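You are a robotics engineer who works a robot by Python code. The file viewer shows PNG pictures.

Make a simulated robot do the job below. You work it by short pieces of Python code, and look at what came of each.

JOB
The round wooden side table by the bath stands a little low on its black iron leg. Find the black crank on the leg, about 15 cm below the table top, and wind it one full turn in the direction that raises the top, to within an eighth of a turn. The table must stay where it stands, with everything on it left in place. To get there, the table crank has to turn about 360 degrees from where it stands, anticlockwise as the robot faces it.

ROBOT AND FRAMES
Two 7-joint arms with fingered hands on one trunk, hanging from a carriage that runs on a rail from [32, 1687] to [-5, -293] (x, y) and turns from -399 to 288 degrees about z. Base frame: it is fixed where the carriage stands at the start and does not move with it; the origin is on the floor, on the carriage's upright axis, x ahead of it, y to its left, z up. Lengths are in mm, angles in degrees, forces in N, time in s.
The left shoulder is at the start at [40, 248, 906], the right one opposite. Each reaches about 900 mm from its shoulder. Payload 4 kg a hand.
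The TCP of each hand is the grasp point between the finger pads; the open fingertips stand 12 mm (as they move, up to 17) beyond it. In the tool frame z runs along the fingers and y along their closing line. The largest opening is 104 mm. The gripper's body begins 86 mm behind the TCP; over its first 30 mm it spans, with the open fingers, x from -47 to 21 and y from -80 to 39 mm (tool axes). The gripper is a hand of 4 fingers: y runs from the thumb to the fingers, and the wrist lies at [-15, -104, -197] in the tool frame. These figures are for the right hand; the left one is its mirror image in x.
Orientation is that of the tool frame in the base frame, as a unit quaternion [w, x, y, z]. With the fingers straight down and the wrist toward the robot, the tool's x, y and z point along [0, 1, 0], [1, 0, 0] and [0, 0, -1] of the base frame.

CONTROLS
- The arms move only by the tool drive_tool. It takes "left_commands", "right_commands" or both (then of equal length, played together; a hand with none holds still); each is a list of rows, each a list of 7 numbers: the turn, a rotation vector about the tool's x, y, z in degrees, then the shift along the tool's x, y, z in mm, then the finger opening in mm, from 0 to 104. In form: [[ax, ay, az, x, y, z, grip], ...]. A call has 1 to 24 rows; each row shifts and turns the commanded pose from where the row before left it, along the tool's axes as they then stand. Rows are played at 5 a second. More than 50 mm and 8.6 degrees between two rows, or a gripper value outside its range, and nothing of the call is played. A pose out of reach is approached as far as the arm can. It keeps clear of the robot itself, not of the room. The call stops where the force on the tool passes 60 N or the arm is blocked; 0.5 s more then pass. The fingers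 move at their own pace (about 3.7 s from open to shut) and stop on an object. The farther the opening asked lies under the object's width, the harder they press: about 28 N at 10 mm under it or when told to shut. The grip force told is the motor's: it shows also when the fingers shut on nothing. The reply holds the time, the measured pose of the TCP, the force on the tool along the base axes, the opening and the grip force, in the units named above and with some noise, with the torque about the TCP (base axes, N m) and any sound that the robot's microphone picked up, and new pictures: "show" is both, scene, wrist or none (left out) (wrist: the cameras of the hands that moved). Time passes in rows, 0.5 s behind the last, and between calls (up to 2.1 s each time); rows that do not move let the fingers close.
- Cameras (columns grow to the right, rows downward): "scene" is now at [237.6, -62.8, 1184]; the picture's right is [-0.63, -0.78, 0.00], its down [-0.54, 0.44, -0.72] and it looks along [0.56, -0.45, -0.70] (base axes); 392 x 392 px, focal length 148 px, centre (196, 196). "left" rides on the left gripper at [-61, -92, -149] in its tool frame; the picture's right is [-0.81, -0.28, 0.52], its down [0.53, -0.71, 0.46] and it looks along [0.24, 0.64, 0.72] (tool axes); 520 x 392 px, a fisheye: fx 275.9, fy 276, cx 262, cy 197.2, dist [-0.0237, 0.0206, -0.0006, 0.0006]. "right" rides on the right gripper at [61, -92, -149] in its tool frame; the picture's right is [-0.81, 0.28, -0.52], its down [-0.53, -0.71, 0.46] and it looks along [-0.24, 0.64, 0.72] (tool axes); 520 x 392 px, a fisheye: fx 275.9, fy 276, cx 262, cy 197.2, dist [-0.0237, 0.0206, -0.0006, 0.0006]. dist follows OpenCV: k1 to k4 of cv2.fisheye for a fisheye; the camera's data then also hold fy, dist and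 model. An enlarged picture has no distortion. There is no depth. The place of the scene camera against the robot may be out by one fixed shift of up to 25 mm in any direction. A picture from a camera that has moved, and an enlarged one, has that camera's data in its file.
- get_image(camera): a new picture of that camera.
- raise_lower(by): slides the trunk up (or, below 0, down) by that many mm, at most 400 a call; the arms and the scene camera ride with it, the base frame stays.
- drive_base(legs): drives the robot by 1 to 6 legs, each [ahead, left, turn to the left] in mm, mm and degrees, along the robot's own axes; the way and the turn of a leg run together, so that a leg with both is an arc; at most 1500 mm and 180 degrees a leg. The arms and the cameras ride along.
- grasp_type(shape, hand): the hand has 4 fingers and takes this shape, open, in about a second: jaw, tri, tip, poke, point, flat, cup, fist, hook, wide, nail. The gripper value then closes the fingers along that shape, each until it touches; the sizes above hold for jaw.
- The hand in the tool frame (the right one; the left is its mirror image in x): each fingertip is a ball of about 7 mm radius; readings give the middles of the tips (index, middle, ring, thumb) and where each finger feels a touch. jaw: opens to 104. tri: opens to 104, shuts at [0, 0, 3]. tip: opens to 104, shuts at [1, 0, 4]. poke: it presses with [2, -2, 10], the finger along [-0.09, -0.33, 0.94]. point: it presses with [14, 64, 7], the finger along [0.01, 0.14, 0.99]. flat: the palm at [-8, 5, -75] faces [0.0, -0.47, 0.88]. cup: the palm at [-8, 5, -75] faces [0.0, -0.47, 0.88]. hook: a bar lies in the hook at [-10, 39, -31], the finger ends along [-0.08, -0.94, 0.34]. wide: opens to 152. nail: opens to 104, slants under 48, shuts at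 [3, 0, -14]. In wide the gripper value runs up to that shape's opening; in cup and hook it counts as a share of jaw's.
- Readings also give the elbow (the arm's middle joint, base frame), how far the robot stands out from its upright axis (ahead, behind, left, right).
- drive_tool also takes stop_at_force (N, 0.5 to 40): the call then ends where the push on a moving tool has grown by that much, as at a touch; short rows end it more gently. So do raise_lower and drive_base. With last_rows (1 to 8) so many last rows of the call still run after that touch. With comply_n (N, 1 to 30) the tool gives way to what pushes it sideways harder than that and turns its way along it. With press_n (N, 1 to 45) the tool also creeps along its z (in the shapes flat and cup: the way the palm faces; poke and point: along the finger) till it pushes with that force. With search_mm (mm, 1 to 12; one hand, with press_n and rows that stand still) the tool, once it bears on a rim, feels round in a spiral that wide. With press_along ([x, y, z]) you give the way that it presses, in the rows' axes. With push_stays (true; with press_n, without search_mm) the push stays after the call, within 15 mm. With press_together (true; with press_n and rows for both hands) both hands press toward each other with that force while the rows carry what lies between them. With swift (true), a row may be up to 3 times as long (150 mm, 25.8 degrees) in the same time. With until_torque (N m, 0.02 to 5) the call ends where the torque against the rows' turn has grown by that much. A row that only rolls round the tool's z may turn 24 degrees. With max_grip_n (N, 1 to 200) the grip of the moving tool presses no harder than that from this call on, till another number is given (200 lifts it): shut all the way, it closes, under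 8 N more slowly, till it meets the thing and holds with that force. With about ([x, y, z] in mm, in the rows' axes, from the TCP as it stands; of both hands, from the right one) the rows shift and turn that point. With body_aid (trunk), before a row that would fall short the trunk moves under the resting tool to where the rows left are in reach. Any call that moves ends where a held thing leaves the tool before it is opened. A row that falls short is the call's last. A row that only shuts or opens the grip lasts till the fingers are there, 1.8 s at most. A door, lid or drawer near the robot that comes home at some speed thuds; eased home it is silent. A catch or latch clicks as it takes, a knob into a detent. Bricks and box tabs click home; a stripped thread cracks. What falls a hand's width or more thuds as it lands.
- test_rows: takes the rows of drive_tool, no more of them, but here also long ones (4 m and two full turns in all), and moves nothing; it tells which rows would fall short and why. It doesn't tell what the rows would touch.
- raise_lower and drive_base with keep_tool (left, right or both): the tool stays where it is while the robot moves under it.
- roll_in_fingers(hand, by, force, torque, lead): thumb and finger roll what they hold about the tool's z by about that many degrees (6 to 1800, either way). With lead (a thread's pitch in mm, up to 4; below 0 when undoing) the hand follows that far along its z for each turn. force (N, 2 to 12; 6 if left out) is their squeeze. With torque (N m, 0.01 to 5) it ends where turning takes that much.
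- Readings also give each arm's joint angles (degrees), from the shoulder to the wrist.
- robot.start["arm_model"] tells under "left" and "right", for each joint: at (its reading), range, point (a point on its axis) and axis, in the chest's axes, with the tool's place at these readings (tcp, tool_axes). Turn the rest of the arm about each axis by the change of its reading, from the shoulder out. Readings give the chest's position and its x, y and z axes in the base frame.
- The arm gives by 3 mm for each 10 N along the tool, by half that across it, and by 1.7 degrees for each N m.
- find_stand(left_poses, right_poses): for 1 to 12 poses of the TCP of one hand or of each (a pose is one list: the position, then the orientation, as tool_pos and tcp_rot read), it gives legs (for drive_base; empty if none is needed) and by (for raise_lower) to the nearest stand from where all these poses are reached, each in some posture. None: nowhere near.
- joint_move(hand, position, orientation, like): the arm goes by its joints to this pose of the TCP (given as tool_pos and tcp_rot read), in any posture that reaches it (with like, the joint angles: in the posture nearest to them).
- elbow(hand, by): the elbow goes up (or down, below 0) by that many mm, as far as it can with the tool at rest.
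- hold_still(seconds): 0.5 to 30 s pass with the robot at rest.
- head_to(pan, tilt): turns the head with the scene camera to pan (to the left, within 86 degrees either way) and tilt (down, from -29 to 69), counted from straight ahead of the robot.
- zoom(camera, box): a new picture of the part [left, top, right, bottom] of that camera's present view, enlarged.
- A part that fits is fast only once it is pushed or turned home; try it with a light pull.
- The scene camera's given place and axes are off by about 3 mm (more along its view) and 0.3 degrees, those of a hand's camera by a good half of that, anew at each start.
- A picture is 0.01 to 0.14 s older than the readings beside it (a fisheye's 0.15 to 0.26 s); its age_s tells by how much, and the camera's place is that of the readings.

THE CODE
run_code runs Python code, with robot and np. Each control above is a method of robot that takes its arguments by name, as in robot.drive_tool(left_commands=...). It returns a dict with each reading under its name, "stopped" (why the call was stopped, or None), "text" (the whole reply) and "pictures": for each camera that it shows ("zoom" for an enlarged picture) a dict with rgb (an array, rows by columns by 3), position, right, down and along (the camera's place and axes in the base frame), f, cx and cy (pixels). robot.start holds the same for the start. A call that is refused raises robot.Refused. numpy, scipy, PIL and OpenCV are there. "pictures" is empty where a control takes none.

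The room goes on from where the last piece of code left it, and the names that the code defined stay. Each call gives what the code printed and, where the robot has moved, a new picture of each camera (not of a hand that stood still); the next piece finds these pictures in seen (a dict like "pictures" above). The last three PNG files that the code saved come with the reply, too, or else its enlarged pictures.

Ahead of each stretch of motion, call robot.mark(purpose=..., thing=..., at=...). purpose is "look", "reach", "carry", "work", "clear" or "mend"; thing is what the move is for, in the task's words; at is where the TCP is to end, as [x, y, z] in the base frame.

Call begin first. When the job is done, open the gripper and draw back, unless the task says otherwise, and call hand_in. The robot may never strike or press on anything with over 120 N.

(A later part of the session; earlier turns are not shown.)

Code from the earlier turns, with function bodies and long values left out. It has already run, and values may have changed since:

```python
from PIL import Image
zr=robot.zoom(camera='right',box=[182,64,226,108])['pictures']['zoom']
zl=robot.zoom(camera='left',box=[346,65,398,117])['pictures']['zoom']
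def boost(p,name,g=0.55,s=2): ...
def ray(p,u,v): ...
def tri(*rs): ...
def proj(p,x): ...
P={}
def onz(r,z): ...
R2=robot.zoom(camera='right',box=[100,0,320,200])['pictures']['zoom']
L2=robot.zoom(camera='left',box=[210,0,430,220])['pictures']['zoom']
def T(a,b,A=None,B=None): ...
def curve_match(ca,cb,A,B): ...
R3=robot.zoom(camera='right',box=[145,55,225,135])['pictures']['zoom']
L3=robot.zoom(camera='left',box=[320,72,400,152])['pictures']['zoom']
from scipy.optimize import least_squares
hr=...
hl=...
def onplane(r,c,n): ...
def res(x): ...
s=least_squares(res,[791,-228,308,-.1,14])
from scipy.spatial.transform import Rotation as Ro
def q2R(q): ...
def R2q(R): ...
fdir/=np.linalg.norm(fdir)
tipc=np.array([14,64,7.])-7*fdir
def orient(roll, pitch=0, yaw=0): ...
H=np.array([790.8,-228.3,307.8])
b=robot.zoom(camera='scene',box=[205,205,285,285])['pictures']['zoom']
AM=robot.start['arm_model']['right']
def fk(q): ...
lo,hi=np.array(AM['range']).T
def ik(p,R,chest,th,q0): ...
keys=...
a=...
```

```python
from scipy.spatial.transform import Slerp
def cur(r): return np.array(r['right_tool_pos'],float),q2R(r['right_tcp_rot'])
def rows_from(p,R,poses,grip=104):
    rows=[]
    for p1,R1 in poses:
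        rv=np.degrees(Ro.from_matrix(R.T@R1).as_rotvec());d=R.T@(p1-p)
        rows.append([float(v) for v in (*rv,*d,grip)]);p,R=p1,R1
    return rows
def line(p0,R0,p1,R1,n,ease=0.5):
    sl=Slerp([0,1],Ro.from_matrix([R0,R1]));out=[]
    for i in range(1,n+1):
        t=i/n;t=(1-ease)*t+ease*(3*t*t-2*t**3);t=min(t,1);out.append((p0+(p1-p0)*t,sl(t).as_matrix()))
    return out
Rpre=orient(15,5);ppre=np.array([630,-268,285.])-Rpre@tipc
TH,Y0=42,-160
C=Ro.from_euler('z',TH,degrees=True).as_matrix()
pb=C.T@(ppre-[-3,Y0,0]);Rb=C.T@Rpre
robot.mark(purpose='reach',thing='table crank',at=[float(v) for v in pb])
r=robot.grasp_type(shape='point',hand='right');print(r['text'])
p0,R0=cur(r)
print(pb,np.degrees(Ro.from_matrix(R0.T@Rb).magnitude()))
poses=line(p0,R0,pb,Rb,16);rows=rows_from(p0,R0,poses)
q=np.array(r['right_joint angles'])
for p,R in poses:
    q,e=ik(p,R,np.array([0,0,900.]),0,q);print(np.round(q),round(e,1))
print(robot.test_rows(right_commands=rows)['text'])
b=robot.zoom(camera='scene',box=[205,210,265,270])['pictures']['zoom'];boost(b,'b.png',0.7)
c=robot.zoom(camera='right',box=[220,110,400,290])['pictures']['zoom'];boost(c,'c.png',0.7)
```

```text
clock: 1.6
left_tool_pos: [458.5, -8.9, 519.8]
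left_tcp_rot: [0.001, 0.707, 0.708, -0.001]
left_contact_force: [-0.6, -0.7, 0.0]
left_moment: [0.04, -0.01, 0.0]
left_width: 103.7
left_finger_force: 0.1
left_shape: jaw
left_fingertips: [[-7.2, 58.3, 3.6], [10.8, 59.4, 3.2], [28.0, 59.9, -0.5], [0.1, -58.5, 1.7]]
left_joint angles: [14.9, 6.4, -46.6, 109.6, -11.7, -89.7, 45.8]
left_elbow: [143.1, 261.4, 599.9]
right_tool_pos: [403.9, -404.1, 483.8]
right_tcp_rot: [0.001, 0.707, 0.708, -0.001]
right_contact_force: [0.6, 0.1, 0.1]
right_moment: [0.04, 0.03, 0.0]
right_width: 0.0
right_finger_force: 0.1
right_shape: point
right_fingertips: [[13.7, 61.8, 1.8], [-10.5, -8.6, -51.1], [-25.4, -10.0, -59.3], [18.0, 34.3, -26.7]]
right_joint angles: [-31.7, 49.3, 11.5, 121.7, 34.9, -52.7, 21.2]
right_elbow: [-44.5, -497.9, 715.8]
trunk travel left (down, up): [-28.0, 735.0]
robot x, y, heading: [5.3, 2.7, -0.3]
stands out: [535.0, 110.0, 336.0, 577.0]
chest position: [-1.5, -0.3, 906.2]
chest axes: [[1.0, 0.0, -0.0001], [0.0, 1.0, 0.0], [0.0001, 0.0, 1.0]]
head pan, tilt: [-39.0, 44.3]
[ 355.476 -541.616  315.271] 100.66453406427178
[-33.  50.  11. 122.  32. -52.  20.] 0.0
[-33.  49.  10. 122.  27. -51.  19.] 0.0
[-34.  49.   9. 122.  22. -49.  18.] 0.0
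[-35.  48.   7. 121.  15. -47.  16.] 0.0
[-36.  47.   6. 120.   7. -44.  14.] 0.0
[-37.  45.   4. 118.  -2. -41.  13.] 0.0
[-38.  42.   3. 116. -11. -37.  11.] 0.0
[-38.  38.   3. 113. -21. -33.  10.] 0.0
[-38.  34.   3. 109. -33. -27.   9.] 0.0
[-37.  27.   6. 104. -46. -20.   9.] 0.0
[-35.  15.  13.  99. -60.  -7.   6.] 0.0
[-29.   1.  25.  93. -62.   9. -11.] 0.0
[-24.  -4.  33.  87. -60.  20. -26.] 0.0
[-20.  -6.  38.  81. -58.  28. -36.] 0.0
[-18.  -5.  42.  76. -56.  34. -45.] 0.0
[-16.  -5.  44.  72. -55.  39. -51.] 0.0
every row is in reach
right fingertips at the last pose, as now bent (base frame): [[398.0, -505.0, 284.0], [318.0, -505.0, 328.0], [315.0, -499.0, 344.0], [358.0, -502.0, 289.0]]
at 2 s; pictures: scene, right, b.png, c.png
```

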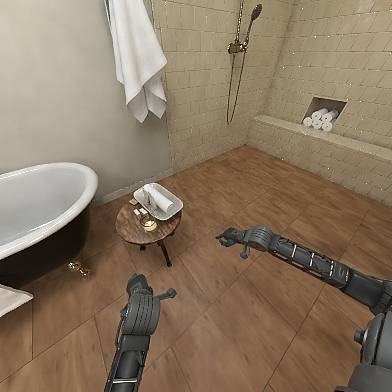

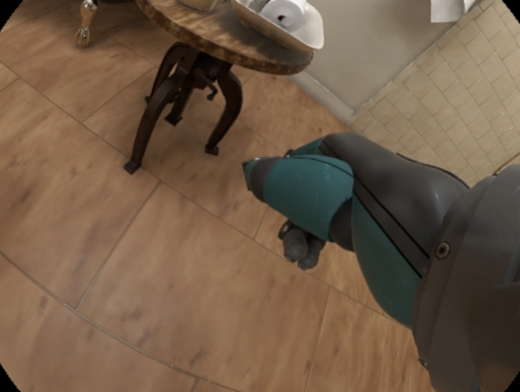

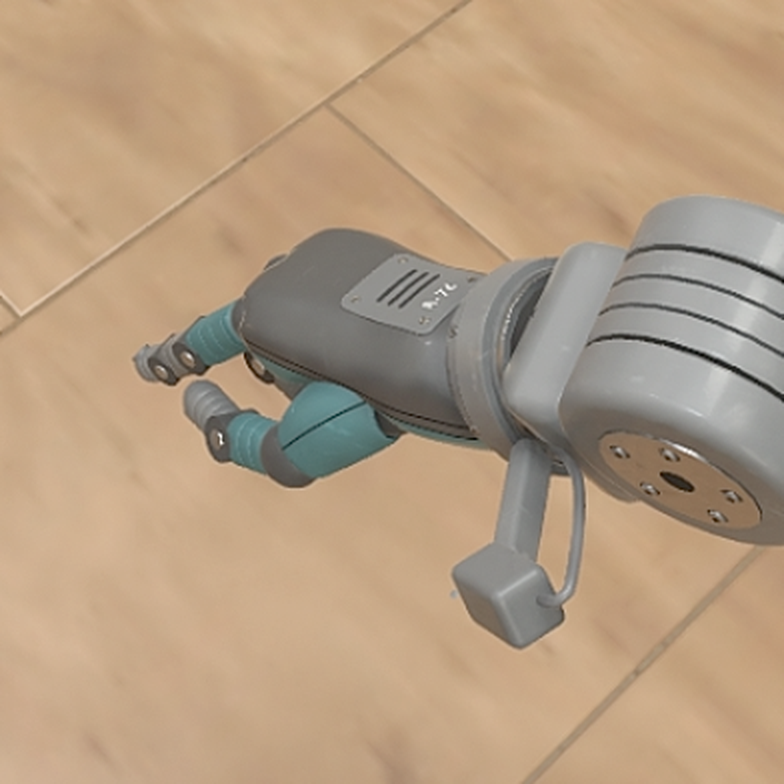

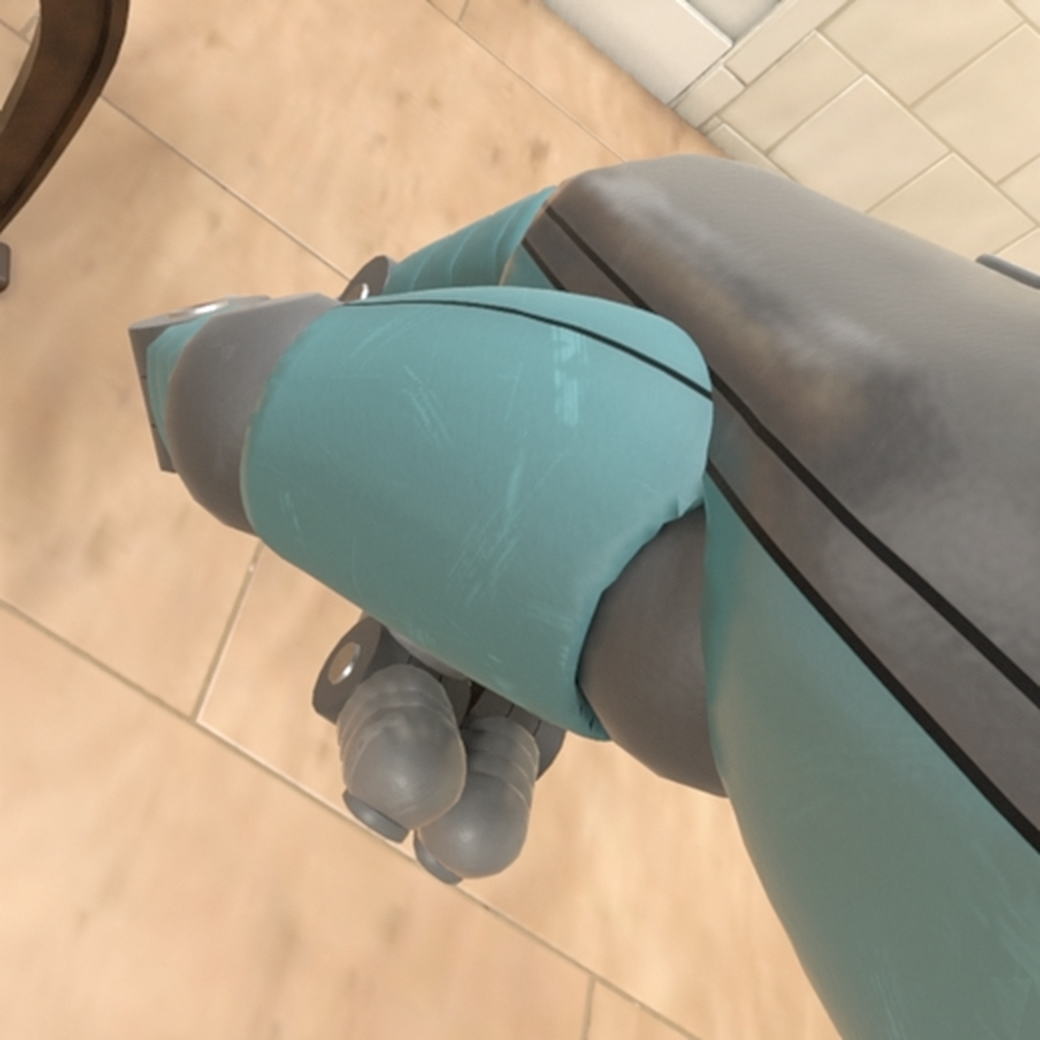

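```python
def brief(r):
    print('stopped:',r['stopped'])
    for k in r:
        if k.startswith('right_') or k in('clock','robot x, y, heading','chest position','stands out','left_tool_pos') or 'sound' in k or 'touch' in k: print(k,r[k])
    p,R=cur(r);print('TIP',p+R@np.array(r['right_fingertips'][0]))
r=robot.drive_tool(right_commands=rows);brief(r)
```

```text
stopped: None
clock 5.5
left_tool_pos [458.5, -8.5, 519.5]
right_tool_pos [354.8, -540.8, 314.3]
right_tcp_rot [0.583, 0.21, 0.691, -0.373]
right_contact_force [-0.1, -0.1, 0.1]
right_moment [0.0, 0.03, -0.03]
right_width 0.0
right_finger_force 0.1
right_shape point
right_fingertips [[12.6, 59.2, 2.3], [-10.2, -7.1, -58.0], [-25.5, -9.2, -62.1], [18.3, 30.4, -26.5]]
right_joint angles [-15.8, -3.6, 42.8, 70.0, -53.1, 38.6, -52.1]
right_elbow [-28.7, -250.5, 587.0]
robot x, y, heading [5.3, 2.7, -0.3]
stands out [535.0, 109.0, 336.0, 532.0]
chest position [-1.4, 0.0, 906.0]
TIP [ 396.265 -506.851  286.072]
at 6 s; pictures: scene, right
```

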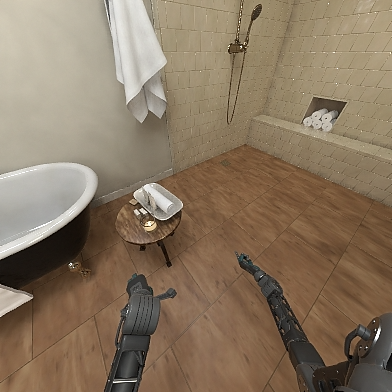

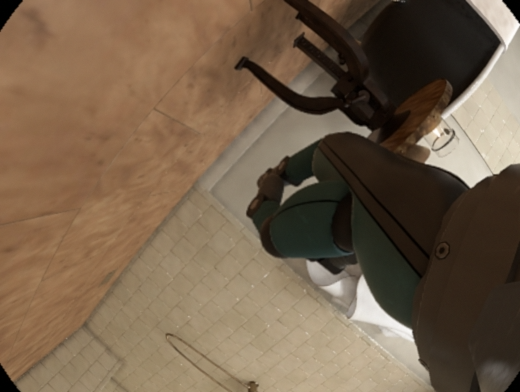

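```python
import cv2
def upright(p,target,name,span=200,size=1000,g=0.5,marks=()):
    o=np.array(p['position'],float);z=np.array(target)-o;D=np.linalg.norm(z);z/=D
    x=np.cross(z,[0,0,1.]);x/=np.linalg.norm(x);y=np.cross(z,x);f=size*D/span
    v=dict(position=o,right=x,down=y,along=z,f=f,cx=size/2,cy=size/2)
    K=lambda c:np.array([[c['f'],0,c['cx']-.5],[0,c['f'],c['cy']-.5],[0,0,1]])
    M=lambda c:np.array([c['right'],c['down'],c['along']])
    Hm=K(v)@M(v)@M(p).T@np.linalg.inv(K(p))
    a=(np.clip(p['rgb']/255.,0,1)**g*255).astype(np.uint8)
    im=cv2.warpPerspective(a,Hm,(size,size),flags=cv2.INTER_CUBIC);v['rgb']=im.copy()
    for m,rad in marks:
        u=proj(v,m);cv2.circle(im,(int(round(u[0])),int(round(u[1]))),max(2,int(rad*f/((m-o)@z))),(0,255,0),1,cv2.LINE_AA)
    Image.fromarray(im).save(name);return v
def fish(p,x):
    v=np.array(x)-p['position'];c=np.array([v@p['right'],v@p['down'],v@p['along']])
    rr=np.hypot(c[0],c[1]);t=np.arctan2(rr,c[2]);k=p['dist'];td=t*(1+k[0]*t**2+k[1]*t**4+k[2]*t**6+k[3]*t**8)
    return np.array([p['cx']+p['f']*td*c[0]/rr,p['cy']+p['fy']*td*c[1]/rr])
def look(cam,target,name,span=200,**kw):
    p=robot.get_image(camera=cam)['pictures'][cam];u=fish(p,target);h=0.6*span/np.linalg.norm(target-p['position'])*276
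    box=[int(max(0,u[0]-h)),int(max(0,u[1]-h)),int(min(520,u[0]+h)),int(min(392,u[1]+h))]
    z=robot.zoom(camera=cam,box=box)['pictures']['zoom'];return upright(z,target,name,span,**kw)
legR=np.array([[796.4,-202.1,284.7],[776.8,-199.9,276.7],[761,-197.9,269.6],[750.5,-196.7,257.5],[737.7,-195,243.4],[727.6,-193.5,222]])
mk=[(H,0),(P['ball'],7.4)]+[(m,0) for m in legR]
V1=look('right',H+[0,-10,0],'v1.png',160,marks=mk)
V1b=look('right',H+[0,0,20],'v1b.png',420)
L0=look('left',H+[0,0,-15],'l0.png',160,marks=mk)
```

```text
at 6 s; pictures: v1.png, v1b.png, l0.png
```

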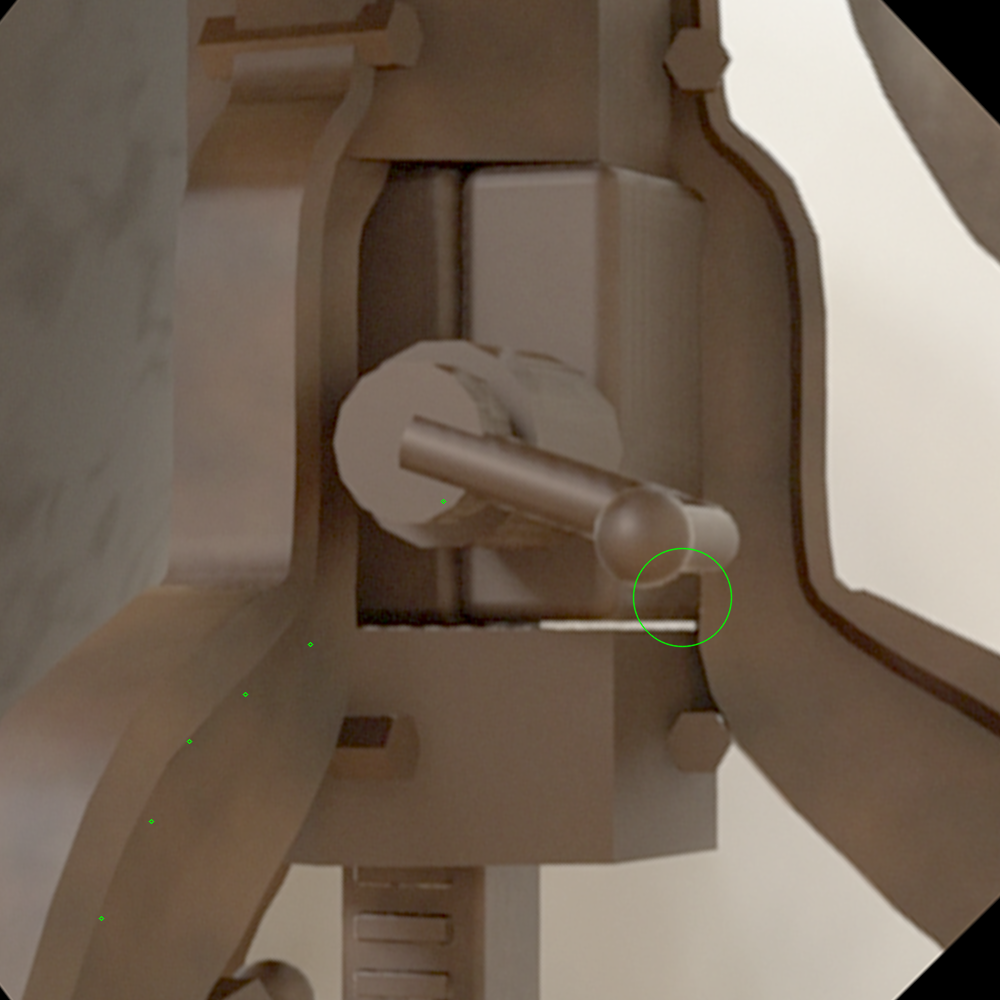

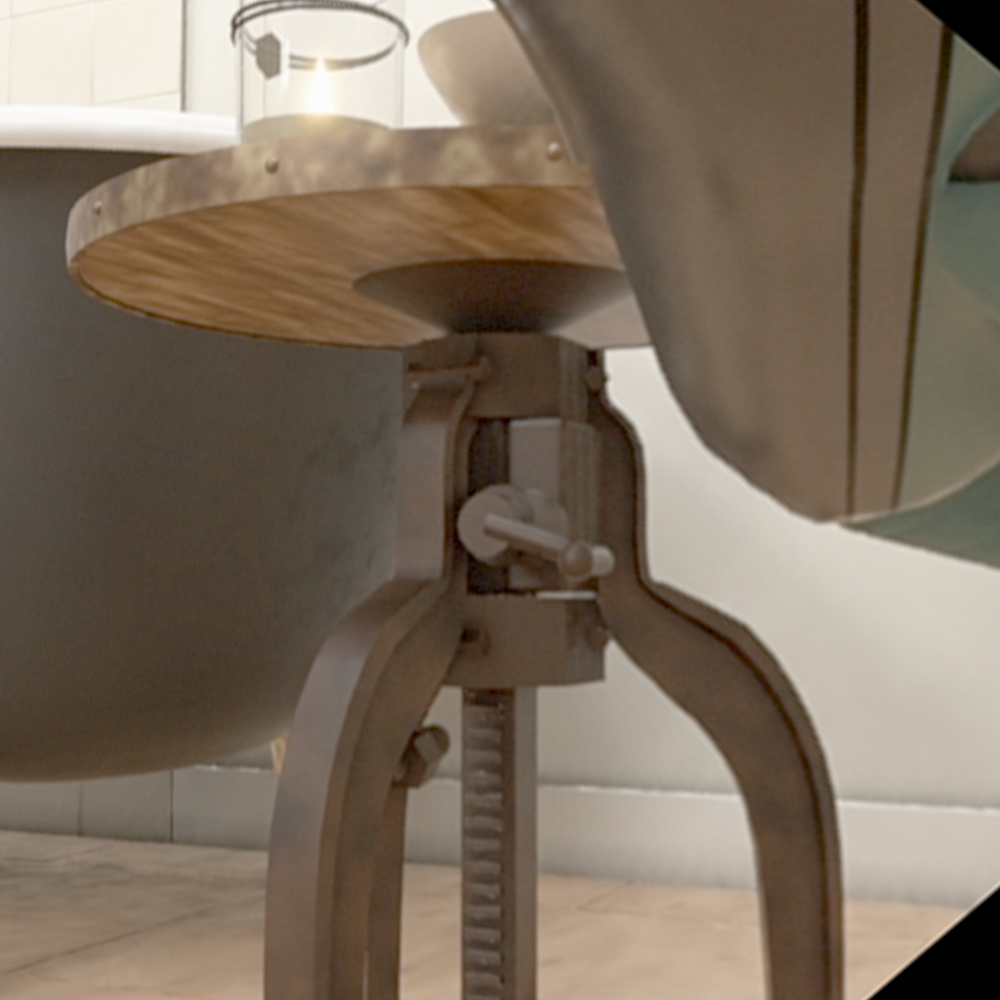

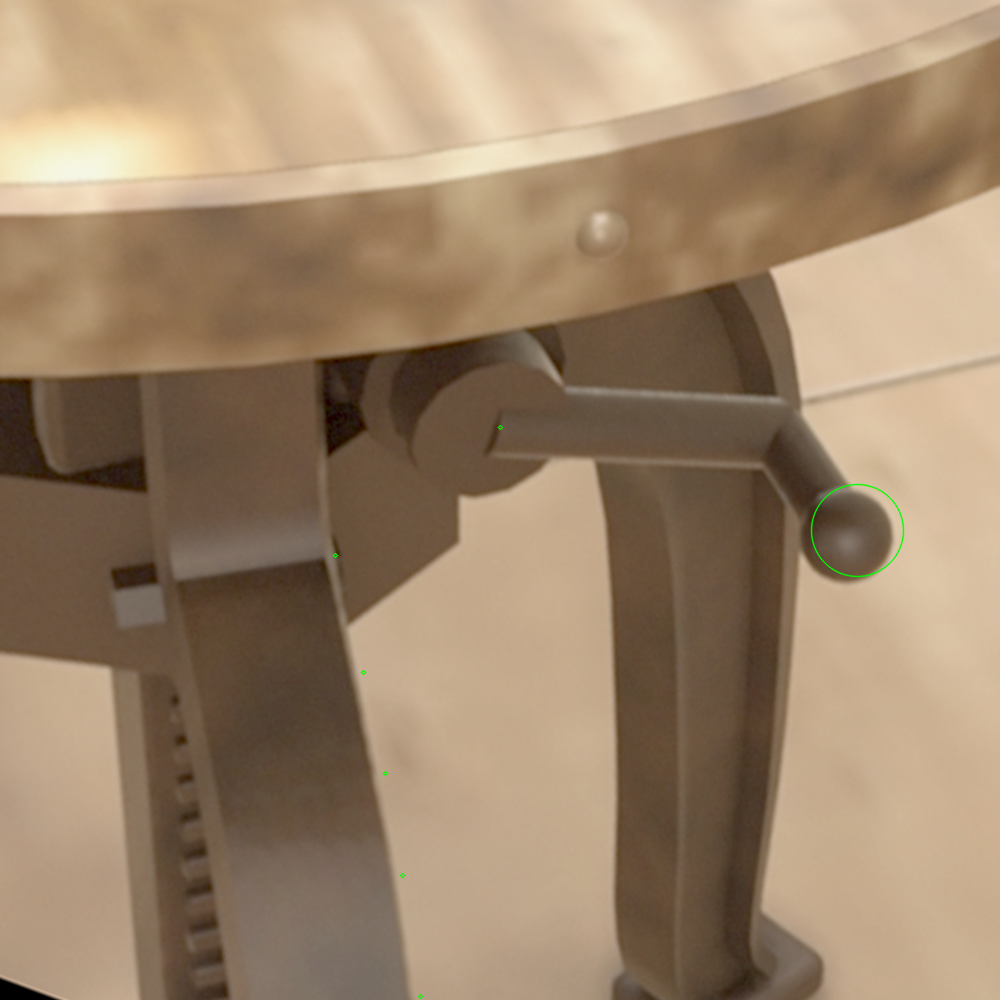

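```python
OBS={'ball':[ray(zr,651/2,741/2),ray(zl,813/2,438/2),ray(L0,846,537),ray(V1,643,536)],
     'hub':[ray(zr,*proj(zr,H)),ray(zl,*proj(zl,H)),ray(V1,407,442)],
     'kink':[ray(R3,285,164.5),ray(L3,198,222),ray(L0,324,561),ray(V1,277,587)]}
for k,v in OBS.items(): print(k,*tri(*v))
S0=robot.zoom(camera='scene',box=[105,175,205,275])['pictures']['zoom']
robot.mark(purpose='reach',thing='table crank',at=[float(v) for v in ppre])
r=robot.drive_base(legs=[[-3,-160,0],[0,0,42]],keep_tool='left');brief(r);print(r['text'])
```

```text
ball [ 757.535 -276.099  298.742] [4.1, 0.9, 2.8, 2.4]
hub [ 781.662 -227.318  315.387] [3.4, 2.3, 1.9]
kink [ 788.646 -200.479  291.643] [4.2, 0.7, 2.7, 2.4]
stopped: None
clock 15.4
left_tool_pos [459.1, -10.1, 518.2]
right_tool_pos [622.1, -328.5, 316.6]
right_tcp_rot [0.677, -0.05, 0.721, -0.14]
right_contact_force [-0.3, 0.1, 0.3]
right_moment [-0.01, -0.02, 0.0]
right_width 0.0
right_finger_force 0.0
right_shape point
right_fingertips [[12.6, 59.2, 2.3], [-10.2, -7.1, -58.0], [-25.5, -9.2, -62.1], [18.3, 30.4, -26.5]]
right_joint angles [-15.8, -3.7, 42.8, 69.9, -53.1, 38.6, -52.1]
right_elbow [144.2, -365.6, 587.5]
robot x, y, heading [-2.2, -161.9, 41.8]
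stands out [522.0, 109.0, 311.0, 532.0]
chest position [-4.6, -160.1, 907.0]
TIP [ 630.338 -275.52   288.422]
clock: 15.4
left_tool_pos: [459.1, -10.1, 518.2]
left_tcp_rot: [-0.002, 0.708, 0.706, 0.002]
left_contact_force: [0.4, -0.7, -0.1]
left_moment: [0.03, 0.02, -0.03]
left_width: 103.7
left_finger_force: 0.1
left_shape: jaw
left_fingertips: [[-7.2, 58.3, 3.6], [10.8, 59.4, 3.2], [28.0, 59.9, -0.5], [0.1, -58.5, 1.7]]
left_joint angles: [28.1, -7.3, -56.9, 87.4, 8.1, -73.3, 19.4]
left_elbow: [31.2, 111.9, 634.2]
right_tool_pos: [622.1, -328.5, 316.6]
right_tcp_rot: [0.677, -0.05, 0.721, -0.14]
right_contact_force: [-0.3, 0.1, 0.3]
right_moment: [-0.01, -0.02, 0.0]
right_width: 0.0
right_finger_force: 0.0
right_shape: point
right_fingertips: [[12.6, 59.2, 2.3], [-10.2, -7.1, -58.0], [-25.5, -9.2, -62.1], [18.3, 30.4, -26.5]]
right_joint angles: [-15.8, -3.7, 42.8, 69.9, -53.1, 38.6, -52.1]
right_elbow: [144.2, -365.6, 587.5]
trunk travel left (down, up): [-29.0, 734.0]
robot x, y, heading: [-2.2, -161.9, 41.8]
stands out: [522.0, 109.0, 311.0, 532.0]
chest position: [-4.6, -160.1, 907.0]
chest axes: [[0.7466, 0.6652, 0.0], [-0.6652, 0.7466, 0.0], [0.0, 0.0, 1.0]]
head pan, tilt: [-39.0, 44.3]
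at 15 s; pictures: scene, right, 033_zoom.png
```

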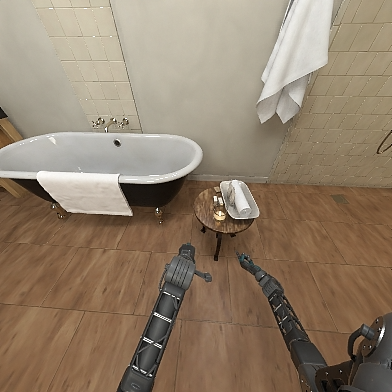

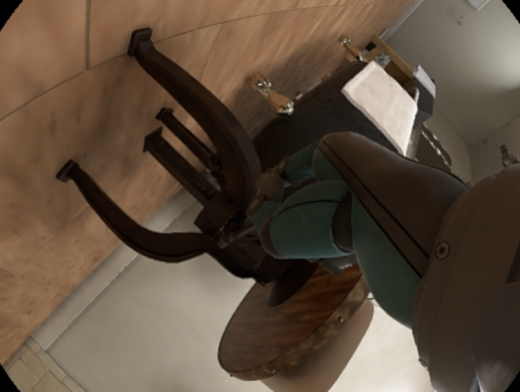

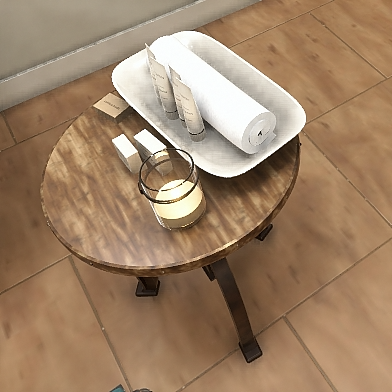

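```python
H=np.array([781.7,-227.3,315.4]);B=np.array([757,-276.5,299.5])
def tip(r):
    p,R=cur(r);return p+R@np.array(r['right_fingertips'][0])
def thumb(r):
    p,R=cur(r);return p+R@np.array(r['right_fingertips'][3])
mk=[(H,0),(B,7.3),(tip(r),7),(thumb(r),7)]
V2=look('right',B+[0,15,0],'v2.png',170,marks=mk)
L1=look('left',(B+tip(r))/2+[10,10,0],'l1.png',260,marks=mk)
L1b=look('left',tip(r)+[-30,-10,0],'l1b.png',130,marks=mk)
for i in range(3):
    p=robot.get_image(camera='left')['pictures']['left'];print(p['position'],p['along']*1000)
```

```text
[369.4 -71.2 668.6] [ 644.7  245.7 -723.9]
[369.4 -71.2 668.6] [ 644.7  245.7 -723.9]
[369.4 -71.2 668.6] [ 644.7  245.7 -723.9]
at 15 s; pictures: v2.png, l1.png, l1b.png
```

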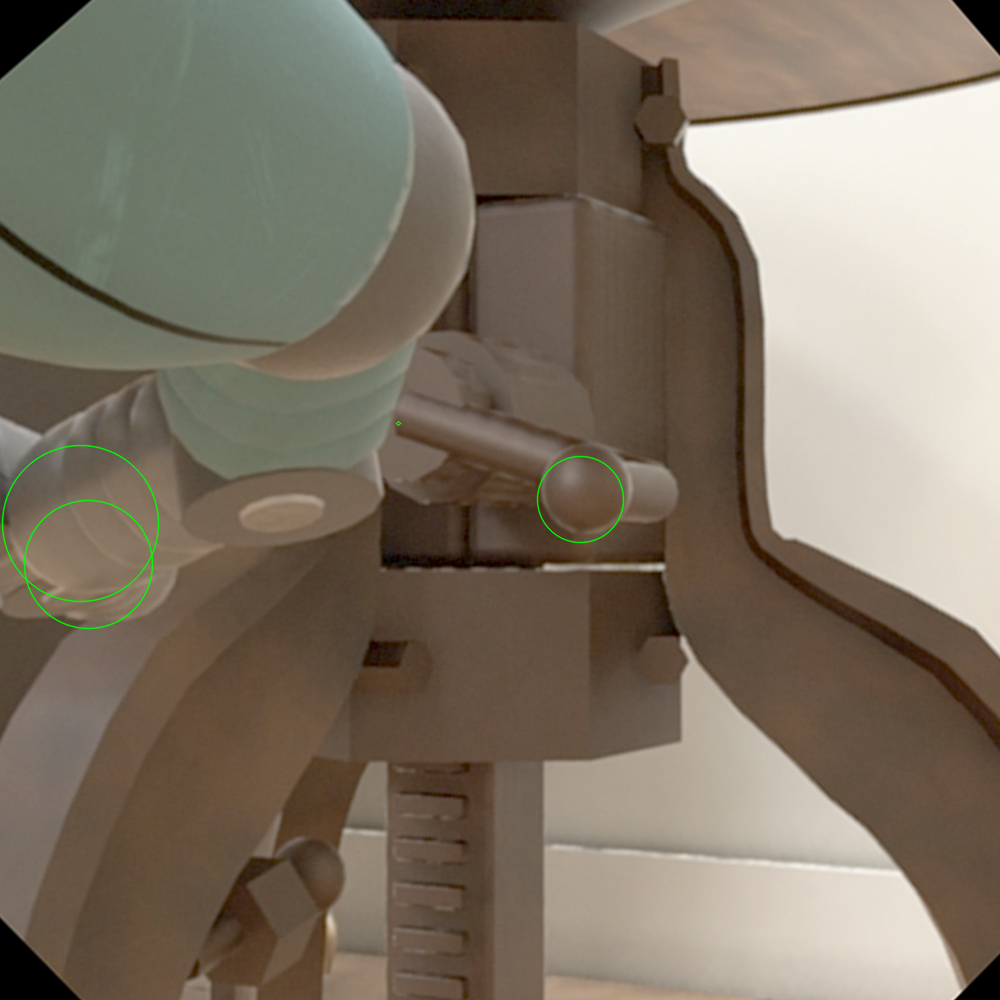

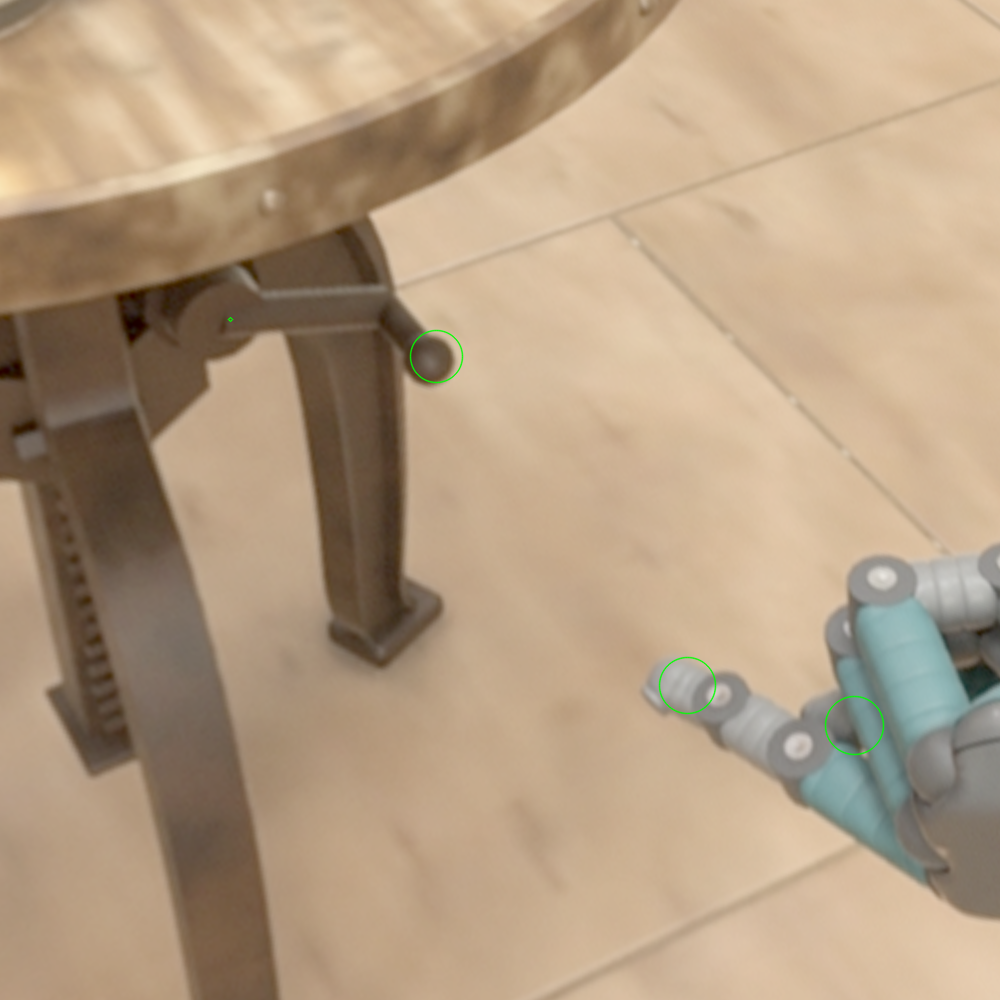

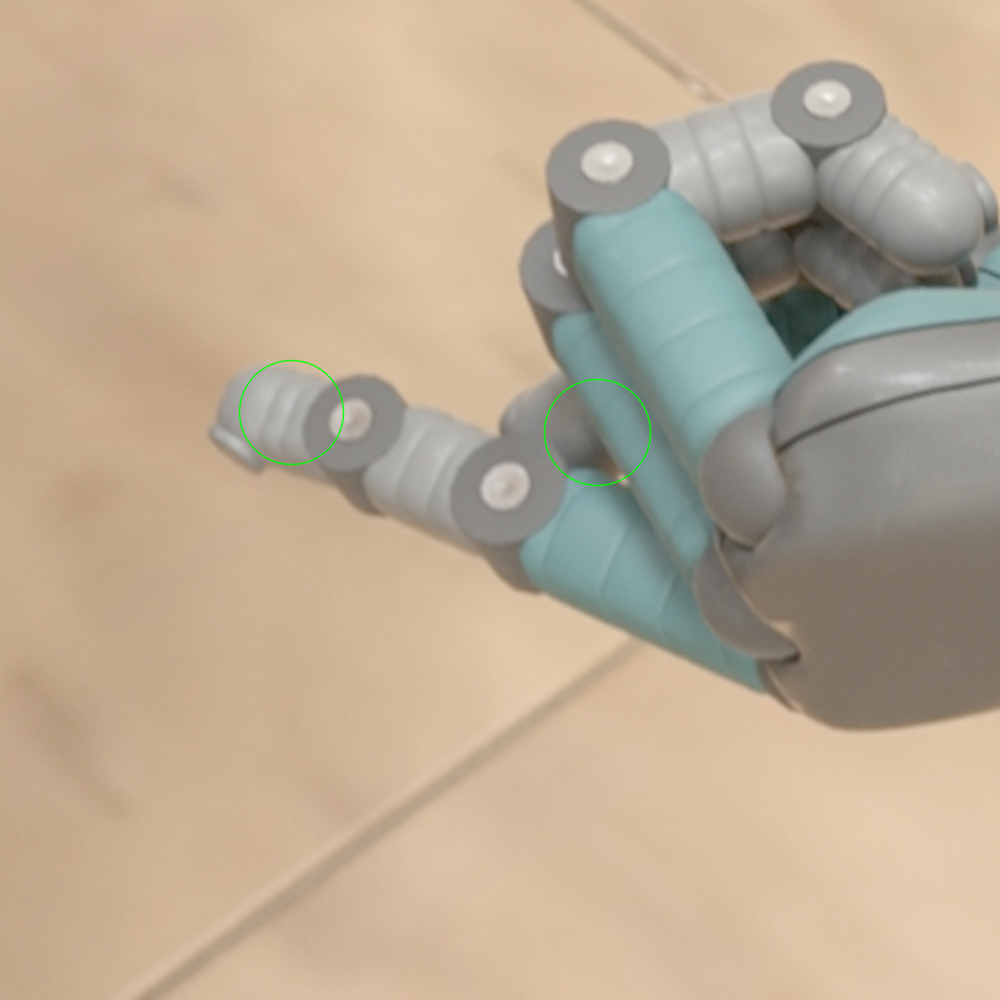

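```python
H0=np.array([790.788,-228.283,307.801])
obs=[]
def add(name,cam,vid,view,u,v,s=1,w=1): obs.append((name,cam,vid,*ray(view,u/s,v/s),w))
frames={'r0':robot.start['pictures']['right'],'l0':robot.start['pictures']['left']}
fr=lambda p:np.array([p['right'],p['down'],p['along']]).T
FR={'r0':fr(frames['r0']),'l0':fr(frames['l0']),'l1':fr(frames['l0']),'l2':fr(frames['l0']),'r2':fr(seen['right'])}
FR['r1']=C.T@FR['r2']
add('ball','r','r0',zr,651,741,2);add('ball','l','l0',zl,813,438,2);add('ball','r','r1',V1,643,536);add('ball','l','l1',L0,846,537);add('ball','r','r2',V2,587,489);add('ball','l','l2',L1,430,360)
add('hub','r','r0',zr,*proj(zr,H0));add('hub','l','l0',zl,*proj(zl,H0));add('hub','r','r1',V1,407,442);add('hub','l','l1',L0,490,431)
add('kr','r','r0',R3,570,329,2);add('kr','l','l0',L3,396,444,2);add('kr','l','l1',L0,324,561);add('kr','r','r1',V1,277,587);add('kr','l','l2',L1,135,414)
add('kl','r','r0',R3,470,241,2);add('kl','l','l0',L3,277,511,2);add('kl','l','l1',L0,177,581);add('kl','r','r1',V1,160,586);add('kl','l','l2',L1,50,425)
add('box','r','r0',R3,771,535,2);add('box','l','l0',L3,507,380,2);add('box','r','r1',V1,613,862);add('box','r','r2',V2,590,760);add('box','l','l1',L0,459,541);add('box','l','l2',L1,209,385)
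add('tile','r','r0',R2,437,941,2);add('tile','l','l0',L2,776,877,2)
add('riv1','r','r0',R2,454,324,2);add('riv1','l','l0',L2,603,472,2);add('riv1','r','r1',V1b,98,210);add('riv1','l','l1',L0,601,234);add('riv1','l','l2',L1,270,201)
add('riv2','r','r0',R2,710,486,2);add('riv2','l','l0',L2,826,260,2);add('riv2','r','r1',V1b,272,165)
add('tip0','l','l2',L1b,265,410);add('tip0','r','r2',V2,113,557,w=.3)
known={'tip0':tip(r)}
def ba():
    names=sorted({o[0] for o in obs});vids=sorted({o[2] for o in obs})
    X0=[known[n] if n in known else tri(*[(o[3],o[4]) for o in obs if o[0]==n])[0] for n in names]
    def un(x):
        return dict(zip(names,x[:3*len(names)].reshape(-1,3))),dict(zip('rl',x[3*len(names):][:12].reshape(2,6))),dict(zip(vids,x[3*len(names)+12:].reshape(-1,6)))
    def f(x):
        X,Cm,Vv=un(x);out=[]
        for n,c,v,o,d,w in obs:
            o2=o+FR[v]@Cm[c][:3]+Vv[v][:3];d2=d+np.cross(np.radians(FR[v]@Cm[c][3:]+Vv[v][3:]),d)
            out+=list(w*np.cross(X[n]-o2,d2)/0.4)
        for c in Cm.values(): out+=list(c/[2,2,3,.2,.2,.2])
        for c in Vv.values(): out+=list(c/[.4,.4,.4,.12,.12,.12])
        for n in known: out+=list((X[n]-known[n])/0.7)
        out.append(X['tile'][2]/2);return np.array(out)
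    s=least_squares(f,np.r_[np.ravel(X0),np.zeros(12+6*len(vids))]);cov=np.linalg.inv(s.jac.T@s.jac)
    X,Cm,Vv=un(s.x);sd=un(np.sqrt(np.diag(cov)))[0]
    print('chi2',2*s.cost,len(s.fun))
    for n in X: print(n,X[n],sd[n],'rel hub',X[n]-X['hub'])
    print(Cm);print(Vv);return X,Cm,Vv
X,Cm,Vv=ba()
```

```text
chi2 12093.285841816034 166
ball [ 759.653 -294.839  284.158] [1.1   0.69  0.783] rel hub [-19.886 -46.66  -21.241]
box [ 832.425 -258.342  241.352] [1.424 0.816 0.891] rel hub [ 52.885 -10.163 -64.048]
hub [ 779.54  -248.179  305.399] [1.262 0.762 0.86 ] rel hub [0. 0. 0.]
kl [ 784.034 -200.858  290.501] [1.279 0.83  0.89 ] rel hub [  4.495  47.321 -14.898]
kr [ 782.425 -222.395  287.222] [1.256 0.794 0.876] rel hub [  2.886  25.784 -18.178]
riv1 [ 634.981 -209.513  429.463] [0.962 0.721 0.885] rel hub [-144.558   38.666  124.064]
riv2 [ 637.301 -288.892  430.843] [0.955 0.691 0.854] rel hub [-142.238  -40.713  125.444]
tile [ 748.621 -275.503    0.027] [1.595 1.112 1.676] rel hub [ -30.918  -27.324 -305.372]
tip0 [ 631.451 -282.255  283.368] [0.614 0.608 0.603] rel hub [-148.089  -34.075  -22.031]
{'r': array([-44.794,  17.391,  41.679,   2.264,   1.803,   5.087]), 'l': array([56.547,  6.051, 35.199,  3.184, -2.534,  0.846])}
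{'l0': array([-1.036, -0.622, -1.49 ,  0.679, -0.647, -0.487]), 'l1': array([ 0.008, -0.552, -0.056, -0.075, -0.369, -0.043]), 'l2': array([ 0.633, -0.376, -0.188, -0.075, -0.325,  0.13 ]), 'r0': array([-0.644,  4.771, -0.236, -2.044,  0.126, -0.535]), 'r1': array([ 1.944, -2.503,  0.583,  3.569,  3.002,  0.593]), 'r2': array([-1.268,  1.48 ,  3.037,  0.498, -1.446,  0.095])}
at 15 s; pictures: none, as the robot has not moved
```

```python
print(proj(V1b,[662,-195,442]),proj(V1b,[686,-295,442]))
obs=[o for o in obs if not(o[0].startswith('riv') and o[2]=='r1')]
add('riv1','r','r1',V1b,272,165);add('riv2','r','r1',V1b,555,151)
X,Cm,Vv=ba()
```

```text
[271.137 164.886] [555.188 150.914]
chi2 39.92168388093229 166
ball [ 754.899 -277.418  299.153] [1.07  0.702 0.809] rel hub [-25.616 -49.677 -15.675]
box [ 833.917 -241.974  245.748] [1.403 0.827 0.927] rel hub [ 53.402 -14.233 -69.08 ]
hub [ 780.515 -227.741  314.828] [1.233 0.784 0.896] rel hub [0. 0. 0.]
kl [ 789.676 -178.875  292.267] [1.266 0.854 0.931] rel hub [  9.162  48.866 -22.561]
kr [ 785.763 -201.967  291.709] [1.237 0.815 0.913] rel hub [  5.248  25.774 -23.12 ]
riv1 [ 663.035 -195.887  440.131] [0.995 0.755 0.913] rel hub [-117.48    31.854  125.303]
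riv2 [ 686.583 -295.556  440.1  ] [1.042 0.714 0.892] rel hub [-93.932 -67.815 125.272]
tile [ 723.157 -269.541    0.483] [1.482 1.1   1.647] rel hub [ -57.358  -41.8   -314.346]
tip0 [ 630.928 -275.831  288.502] [0.619 0.613 0.611] rel hub [-149.587  -48.09   -26.326]
{'r': array([-0.213, -0.933,  0.264,  0.081, -0.134, -0.023]), 'l': array([ 1.273, -0.29 , -1.281,  0.058,  0.145,  0.108])}
{'l0': array([-0.086,  0.057, -0.179,  0.04 ,  0.027,  0.031]), 'l1': array([-0.015, -0.184,  0.101, -0.077, -0.004, -0.069]), 'l2': array([ 0.08 ,  0.074,  0.074,  0.019, -0.003, -0.025]), 'r0': array([-0.057,  0.07 , -0.064,  0.031,  0.034,  0.06 ]), 'r1': array([-0.005, -0.082,  0.044,  0.004, -0.034, -0.066]), 'r2': array([-0.11 ,  0.166, -0.021, -0.006,  0.034,  0.093])}
at 15 s; pictures: none, as the robot has not moved
```

```python
def cray(vid,view,u,v,s=1):
    o,d=ray(view,u/s,v/s);c=vid[0]
    d2=d+np.cross(np.radians(FR[vid]@Cm[c][3:]+Vv[vid][3:]),d)
    return o+FR[vid]@Cm[c][:3]+Vv[vid][:3],d2/np.linalg.norm(d2)
H=X['hub'].copy();B=X['ball'].copy()
e,er=tri(cray('r0',zr,727,655,2),cray('l0',zl,703,352,2),cray('r1',V1,712,537),cray('l1',L0,789,430),cray('r2',V2,655,492));print('elbow',e-H,er)
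# arm axis from silhouette mid-lines (planes)
def plane(vid,view,a,b,s=1):
    o,d1=cray(vid,view,*a,s);_,d2=cray(vid,view,*b,s);n=np.cross(d1,d2);n/=np.linalg.norm(n);return n,n@o
pls=[plane('l1',L0,(580,423),(760,433)),plane('r1',V1,(490,468),(600,501)),plane('r0',zr,(575,462),(712,625),2)]
for dy in(-15,-25,-40,-50):
    A=np.array([[n[0],n[2]] for n,c in pls]);bb=np.array([c-n[1]*(H[1]+dy) for n,c in pls]);x=np.linalg.lstsq(A,bb,rcond=None)[0];print(dy,x-H[[0,2]],A@x-bb)
LEGR=np.array([tri(cray('r0',R3,*a,2),cray('l0',L3,*b,2))[0]-H for a,b in[((570,329),(396,444)),((500,395),(448.8,529.9)),((440,452),(492.4,604.7)),((390,520),(530.3,680.5)),((330,600),(575.3,770.5)),((270,700),(620,875))]]);print(LEGR)
n=np.array([0.127,0.992,0]);
for uv in[(295,540),(297,400),(300,200),(345,100),(200,645),(135,715),(90,810)]: print(uv,onplane(cray('r1',V1,*uv),X['kr'],n)-H)
print('under rim',onplane(cray('r1',V1b,272,199),X['riv1']+[2,0,0],np.array([1,0,0.]))-H)
# finger joints on their side faces
p,R=cur(r)
for nm,uv,xx in(('DIP',(352,418),5.5),('PIP',(505,485),4.5),('ringPIP',(607,160),-39),('ringDIP',(828,98),-36),('MCP',(770,670),12)):
    print(nm,R.T@(onplane(cray('l2',L1b,*uv),p+R[:,0]*xx,R[:,0])-p))
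```

```text
elbow [ -0.435 -51.014 -15.319] [1.2, 0.9, 0.4, 1.2, 0.4]
-15 [ 2.342 -4.757] [ 0.484 -0.02  -0.463]
-25 [ 1.715 -7.62 ] [ 0.342 -0.014 -0.327]
-40 [  0.774 -11.915] [ 0.129 -0.005 -0.123]
-50 [  0.146 -14.778] [-0.013  0.001  0.013]
[[  5.61   25.627 -22.882]
 [-13.455  27.784 -30.731]
 [-28.884  29.747 -37.836]
 [-39.126  31.015 -49.662]
 [-51.617  32.608 -63.56 ]
 [-61.595  34.124 -84.517]]
(295, 540) [ 10.993  25.038 -15.185]
(297, 400) [11.567 24.965  7.726]
(300, 200) [12.434 24.854 40.593]
(345, 100) [26.175 23.095 58.523]
(200, 645) [-16.324  28.535 -32.132]
(135, 715) [-33.913  30.787 -42.761]
(90, 810) [-45.583  32.281 -56.852]
under rim [-115.48    32.997  113.512]
DIP [  5.5    52.355 -11.883]
PIP [  4.5    44.217 -35.526]
ringPIP [-39.     16.849 -37.633]
ringDIP [-36.     -7.942 -47.925]
MCP [ 12.     35.106 -75.994]
at 15 s; pictures: none, as the robot has not moved
```

```python
from scipy.interpolate import PchipInterpolator as PI
tipc=np.array([12.6,59.2,2.3])
def seg(a,b,ra,rb,n=6): return [(np.array(a)*(1-t)+np.array(b)*t,ra*(1-t)+rb*t) for t in np.linspace(0,1,n)]
HAND={'tip':[(tipc,6.7)],'index':seg([12.4,52.4,-11.9],[12,44.2,-35.5],7,7.8)+seg([12,44.2,-35.5],[12,36,-72],8,9),
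 'thumb':seg([18.3,30.4,-26.5],[18,8,-21],7.8,9)+seg([18,8,-21],[15,-22,-38],9,12)+seg([15,-22,-38],[10,-30,-90],12,17),
 'curl':seg([-10,20,-30],[-10,-8,-40],8,8)+seg([-31,17,-37],[-29,-8,-48],8,8)+seg([-10,20,-30],[-12,36,-70],8,10)+seg([-31,17,-37],[-35,32,-74],8,11),
 'palm':seg([-35,32,-76],[-30,-25,-120],13,18)+seg([12,32,-78],[5,-25,-120],12,18)+[(np.array([-15,-55,-150.]),42),(np.array([-15,-104,-197.]),62),(np.array([61,-92,-160.]),28)]}
er=lambda a:np.array([0,-np.cos(np.radians(a)),np.sin(np.radians(a))])
prof=np.r_[[[26,23,58],[12.4,25,40],[11,25,-15]],LEGR,[[-72,35.5,-115],[-78,36,-160]]]
s_=np.linspace(0,len(prof)-1,200);pf=np.c_[[np.interp(s_,range(len(prof)),prof[:,i]) for i in range(3)]].T
LEG=np.concatenate([pf+np.array([.127,.992,0])*w for w in np.linspace(-1,25,10)])+H
TC=np.array([868,-198.]);TR=206;TZ=H[2]+112
def clear(p,R,a):
    ball=H+52.3*er(a)+[-25.6,0,0];o={}
    for k,L in HAND.items():
        c=np.array([p+R@x for x,_ in L]);rad=np.array([x for _,x in L])
        leg=(np.linalg.norm(c[:,None]-LEG[None],axis=2).min(1)-rad).min()
        bl=(np.linalg.norm(c-ball,axis=1)-rad-7.3).min()
        top=(np.hypot(np.maximum(0,np.linalg.norm(c[:,:2]-TC,axis=1)-TR),np.maximum(0,TZ-c[:,2]))-rad).min()
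        o[k]=(leg,bl,top)
    return o
# finger angle, radius, depth, roll, pitch, yaw
KEY=np.array([[-43,41,0,8,8,-4],[-30,40,0,8,7,-4],[20,40,0,5,3,-3],[80,38,0,2,-1,0],[130,38,0,5,1,0],[175,34,0,10,4,0],[203,27,0,14,6,0],[223,24,0,15,7,0],[243,27,0,15,8,0],[270,34,0,13,9,-2],[300,39,0,10,9,-4],[326,40,0,8,7,-4]],float)
def pose_at(f,off=np.zeros(3)):
    rr,dx,ro,pi,ya=PI(KEY[:,0],KEY[:,1:])(f);R=orient(ro,pi,ya)
    return H+rr*er(f)+[dx,0,0]+off-R@tipc,R
def crank_at(f): return f+np.degrees(np.arcsin(12/PI(KEY[:,0],KEY[:,1])(f)))
q=np.array(r['right_joint angles']);ch=np.array(r['chest position'])
for f in[-43,-35,-15,15,45,75,105,135,165,190,205,215,225,235,245,260,275,290,305,315,325]:
    p,R=pose_at(f);a=max(-17.5,crank_at(f));o=clear(p,R,a);q,e=ik(p,R,ch,41.7,q)
    print(f,round(a),'leg tip %.1f rest %.1f | ball idx %.1f thumb %.1f curl %.1f | top %.1f'%(o['tip'][0],min(v[0] for k,v in o.items() if k!='tip'),o['index'][1],o['thumb'][1],o['curl'][1],min(v[2] for v in o.values())),np.round(q),round(e,1))
p0,R0=cur(r);ins=line(p0,R0,*pose_at(-43),10,ease=0.9)
print([round(min(v[1] for v in clear(p,R,-17.5).values()),1) for p,R in ins])
print(robot.test_rows(right_commands=rows_from(p0,R0,ins[1::2]+[pose_at(f) for f in np.linspace(-25,325,19)]))['text'])
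```

```text
-43 -18 leg tip 48.4 rest 53.3 | ball idx 1.7 thumb -1.4 curl 8.3 | top 59.8 [  9.  13.  44.  37. -50.  40. -53.] 0.0
-35 -18 leg tip 51.1 rest 56.6 | ball idx -2.4 thumb -3.3 curl 13.3 | top 56.3 [  8.  12.  44.  38. -50.  39. -53.] 0.0
-15 2 leg tip 56.9 rest 64.3 | ball idx -2.3 thumb 2.3 curl 10.4 | top 47.9 [  6.  12.  45.  42. -50.  40. -52.] 0.0
15 32 leg tip 57.0 rest 64.7 | ball idx 0.9 thumb 12.5 curl 13.8 | top 33.2 [  5.  11.  45.  45. -49.  42. -51.] 0.0
45 63 leg tip 46.4 rest 55.3 | ball idx 5.8 thumb 21.6 curl 21.8 | top 21.2 [  5.  10.  45.  47. -48.  44. -50.] 0.0
75 93 leg tip 29.3 rest 40.2 | ball idx 10.4 thumb 28.6 curl 31.2 | top 16.1 [  6.  10.  45.  46. -48.  47. -52.] 0.0
105 123 leg tip 12.0 rest 26.1 | ball idx 11.7 thumb 30.7 curl 37.9 | top 14.3 [  6.   8.  44.  48. -49.  43. -51.] 0.0
135 153 leg tip 5.6 rest 20.0 | ball idx 12.2 thumb 30.3 curl 42.8 | top 19.0 [  7.   7.  42.  49. -51.  40. -52.] 0.0
165 185 leg tip 6.0 rest 20.0 | ball idx 14.5 thumb 30.5 curl 47.9 | top 28.8 [  8.   7.  41.  48. -53.  37. -53.] 0.0
190 213 leg tip 5.2 rest 19.1 | ball idx 18.9 thumb 32.1 curl 53.7 | top 35.6 [  8.   8.  39.  47. -54.  34. -53.] 0.0
205 232 leg tip 4.3 rest 15.0 | ball idx 22.2 thumb 32.7 curl 57.3 | top 37.5 [  7.   9.  38.  47. -55.  33. -52.] 0.0
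215 244 leg tip 3.6 rest 14.3 | ball idx 23.6 thumb 31.7 curl 58.2 | top 38.7 [  7.  10.  38.  47. -56.  32. -51.] 0.0
225 255 leg tip 4.1 rest 14.1 | ball idx 23.6 thumb 29.3 curl 57.2 | top 40.3 [  7.  10.  38.  46. -56.  32. -51.] 0.0
235 263 leg tip 4.5 rest 13.6 | ball idx 21.5 thumb 25.2 curl 54.0 | top 42.9 [  7.  11.  38.  45. -56.  32. -51.] 0.0
245 271 leg tip 6.9 rest 14.4 | ball idx 18.7 thumb 20.5 curl 49.7 | top 45.9 [  8.  11.  38.  44. -56.  33. -51.] 0.0
260 282 leg tip 13.9 rest 18.7 | ball idx 13.2 thumb 12.2 curl 41.6 | top 51.8 [  8.  11.  39.  42. -55.  33. -52.] 0.0
275 295 leg tip 23.2 rest 26.8 | ball idx 7.9 thumb 4.2 curl 33.3 | top 57.4 [  9.  12.  41.  39. -54.  35. -53.] 0.0
290 308 leg tip 32.9 rest 36.4 | ball idx 3.5 thumb -2.3 curl 25.7 | top 60.8 [  9.  12.  43.  38. -52.  36. -54.] 0.0
305 323 leg tip 41.6 rest 45.8 | ball idx 0.4 thumb -5.5 curl 19.7 | top 59.8 [  9.  12.  43.  38. -52.  37. -53.] 0.0
315 333 leg tip 46.6 rest 51.4 | ball idx -1.2 thumb -5.3 curl 16.2 | top 58.8 [  8.  12.  44.  38. -51.  38. -53.] 0.0
325 342 leg tip 51.0 rest 56.4 | ball idx -2.2 thumb -3.4 curl 13.3 | top 56.7 [  8.  12.  45.  38. -50.  40. -53.] 0.0
[np.float64(105.8), np.float64(94.2), np.float64(77.8), np.float64(58.4), np.float64(38.1), np.float64(19.3), np.float64(7.5), np.float64(3.9), np.float64(2.3), np.float64(-1.4)]
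every row is in reach
right fingertips at the last pose, as now bent (base frame): [[781.0, -261.0, 291.0], [712.0, -310.0, 329.0], [710.0, -309.0, 345.0], [746.0, -283.0, 293.0]]
at 15 s; pictures: scene
```

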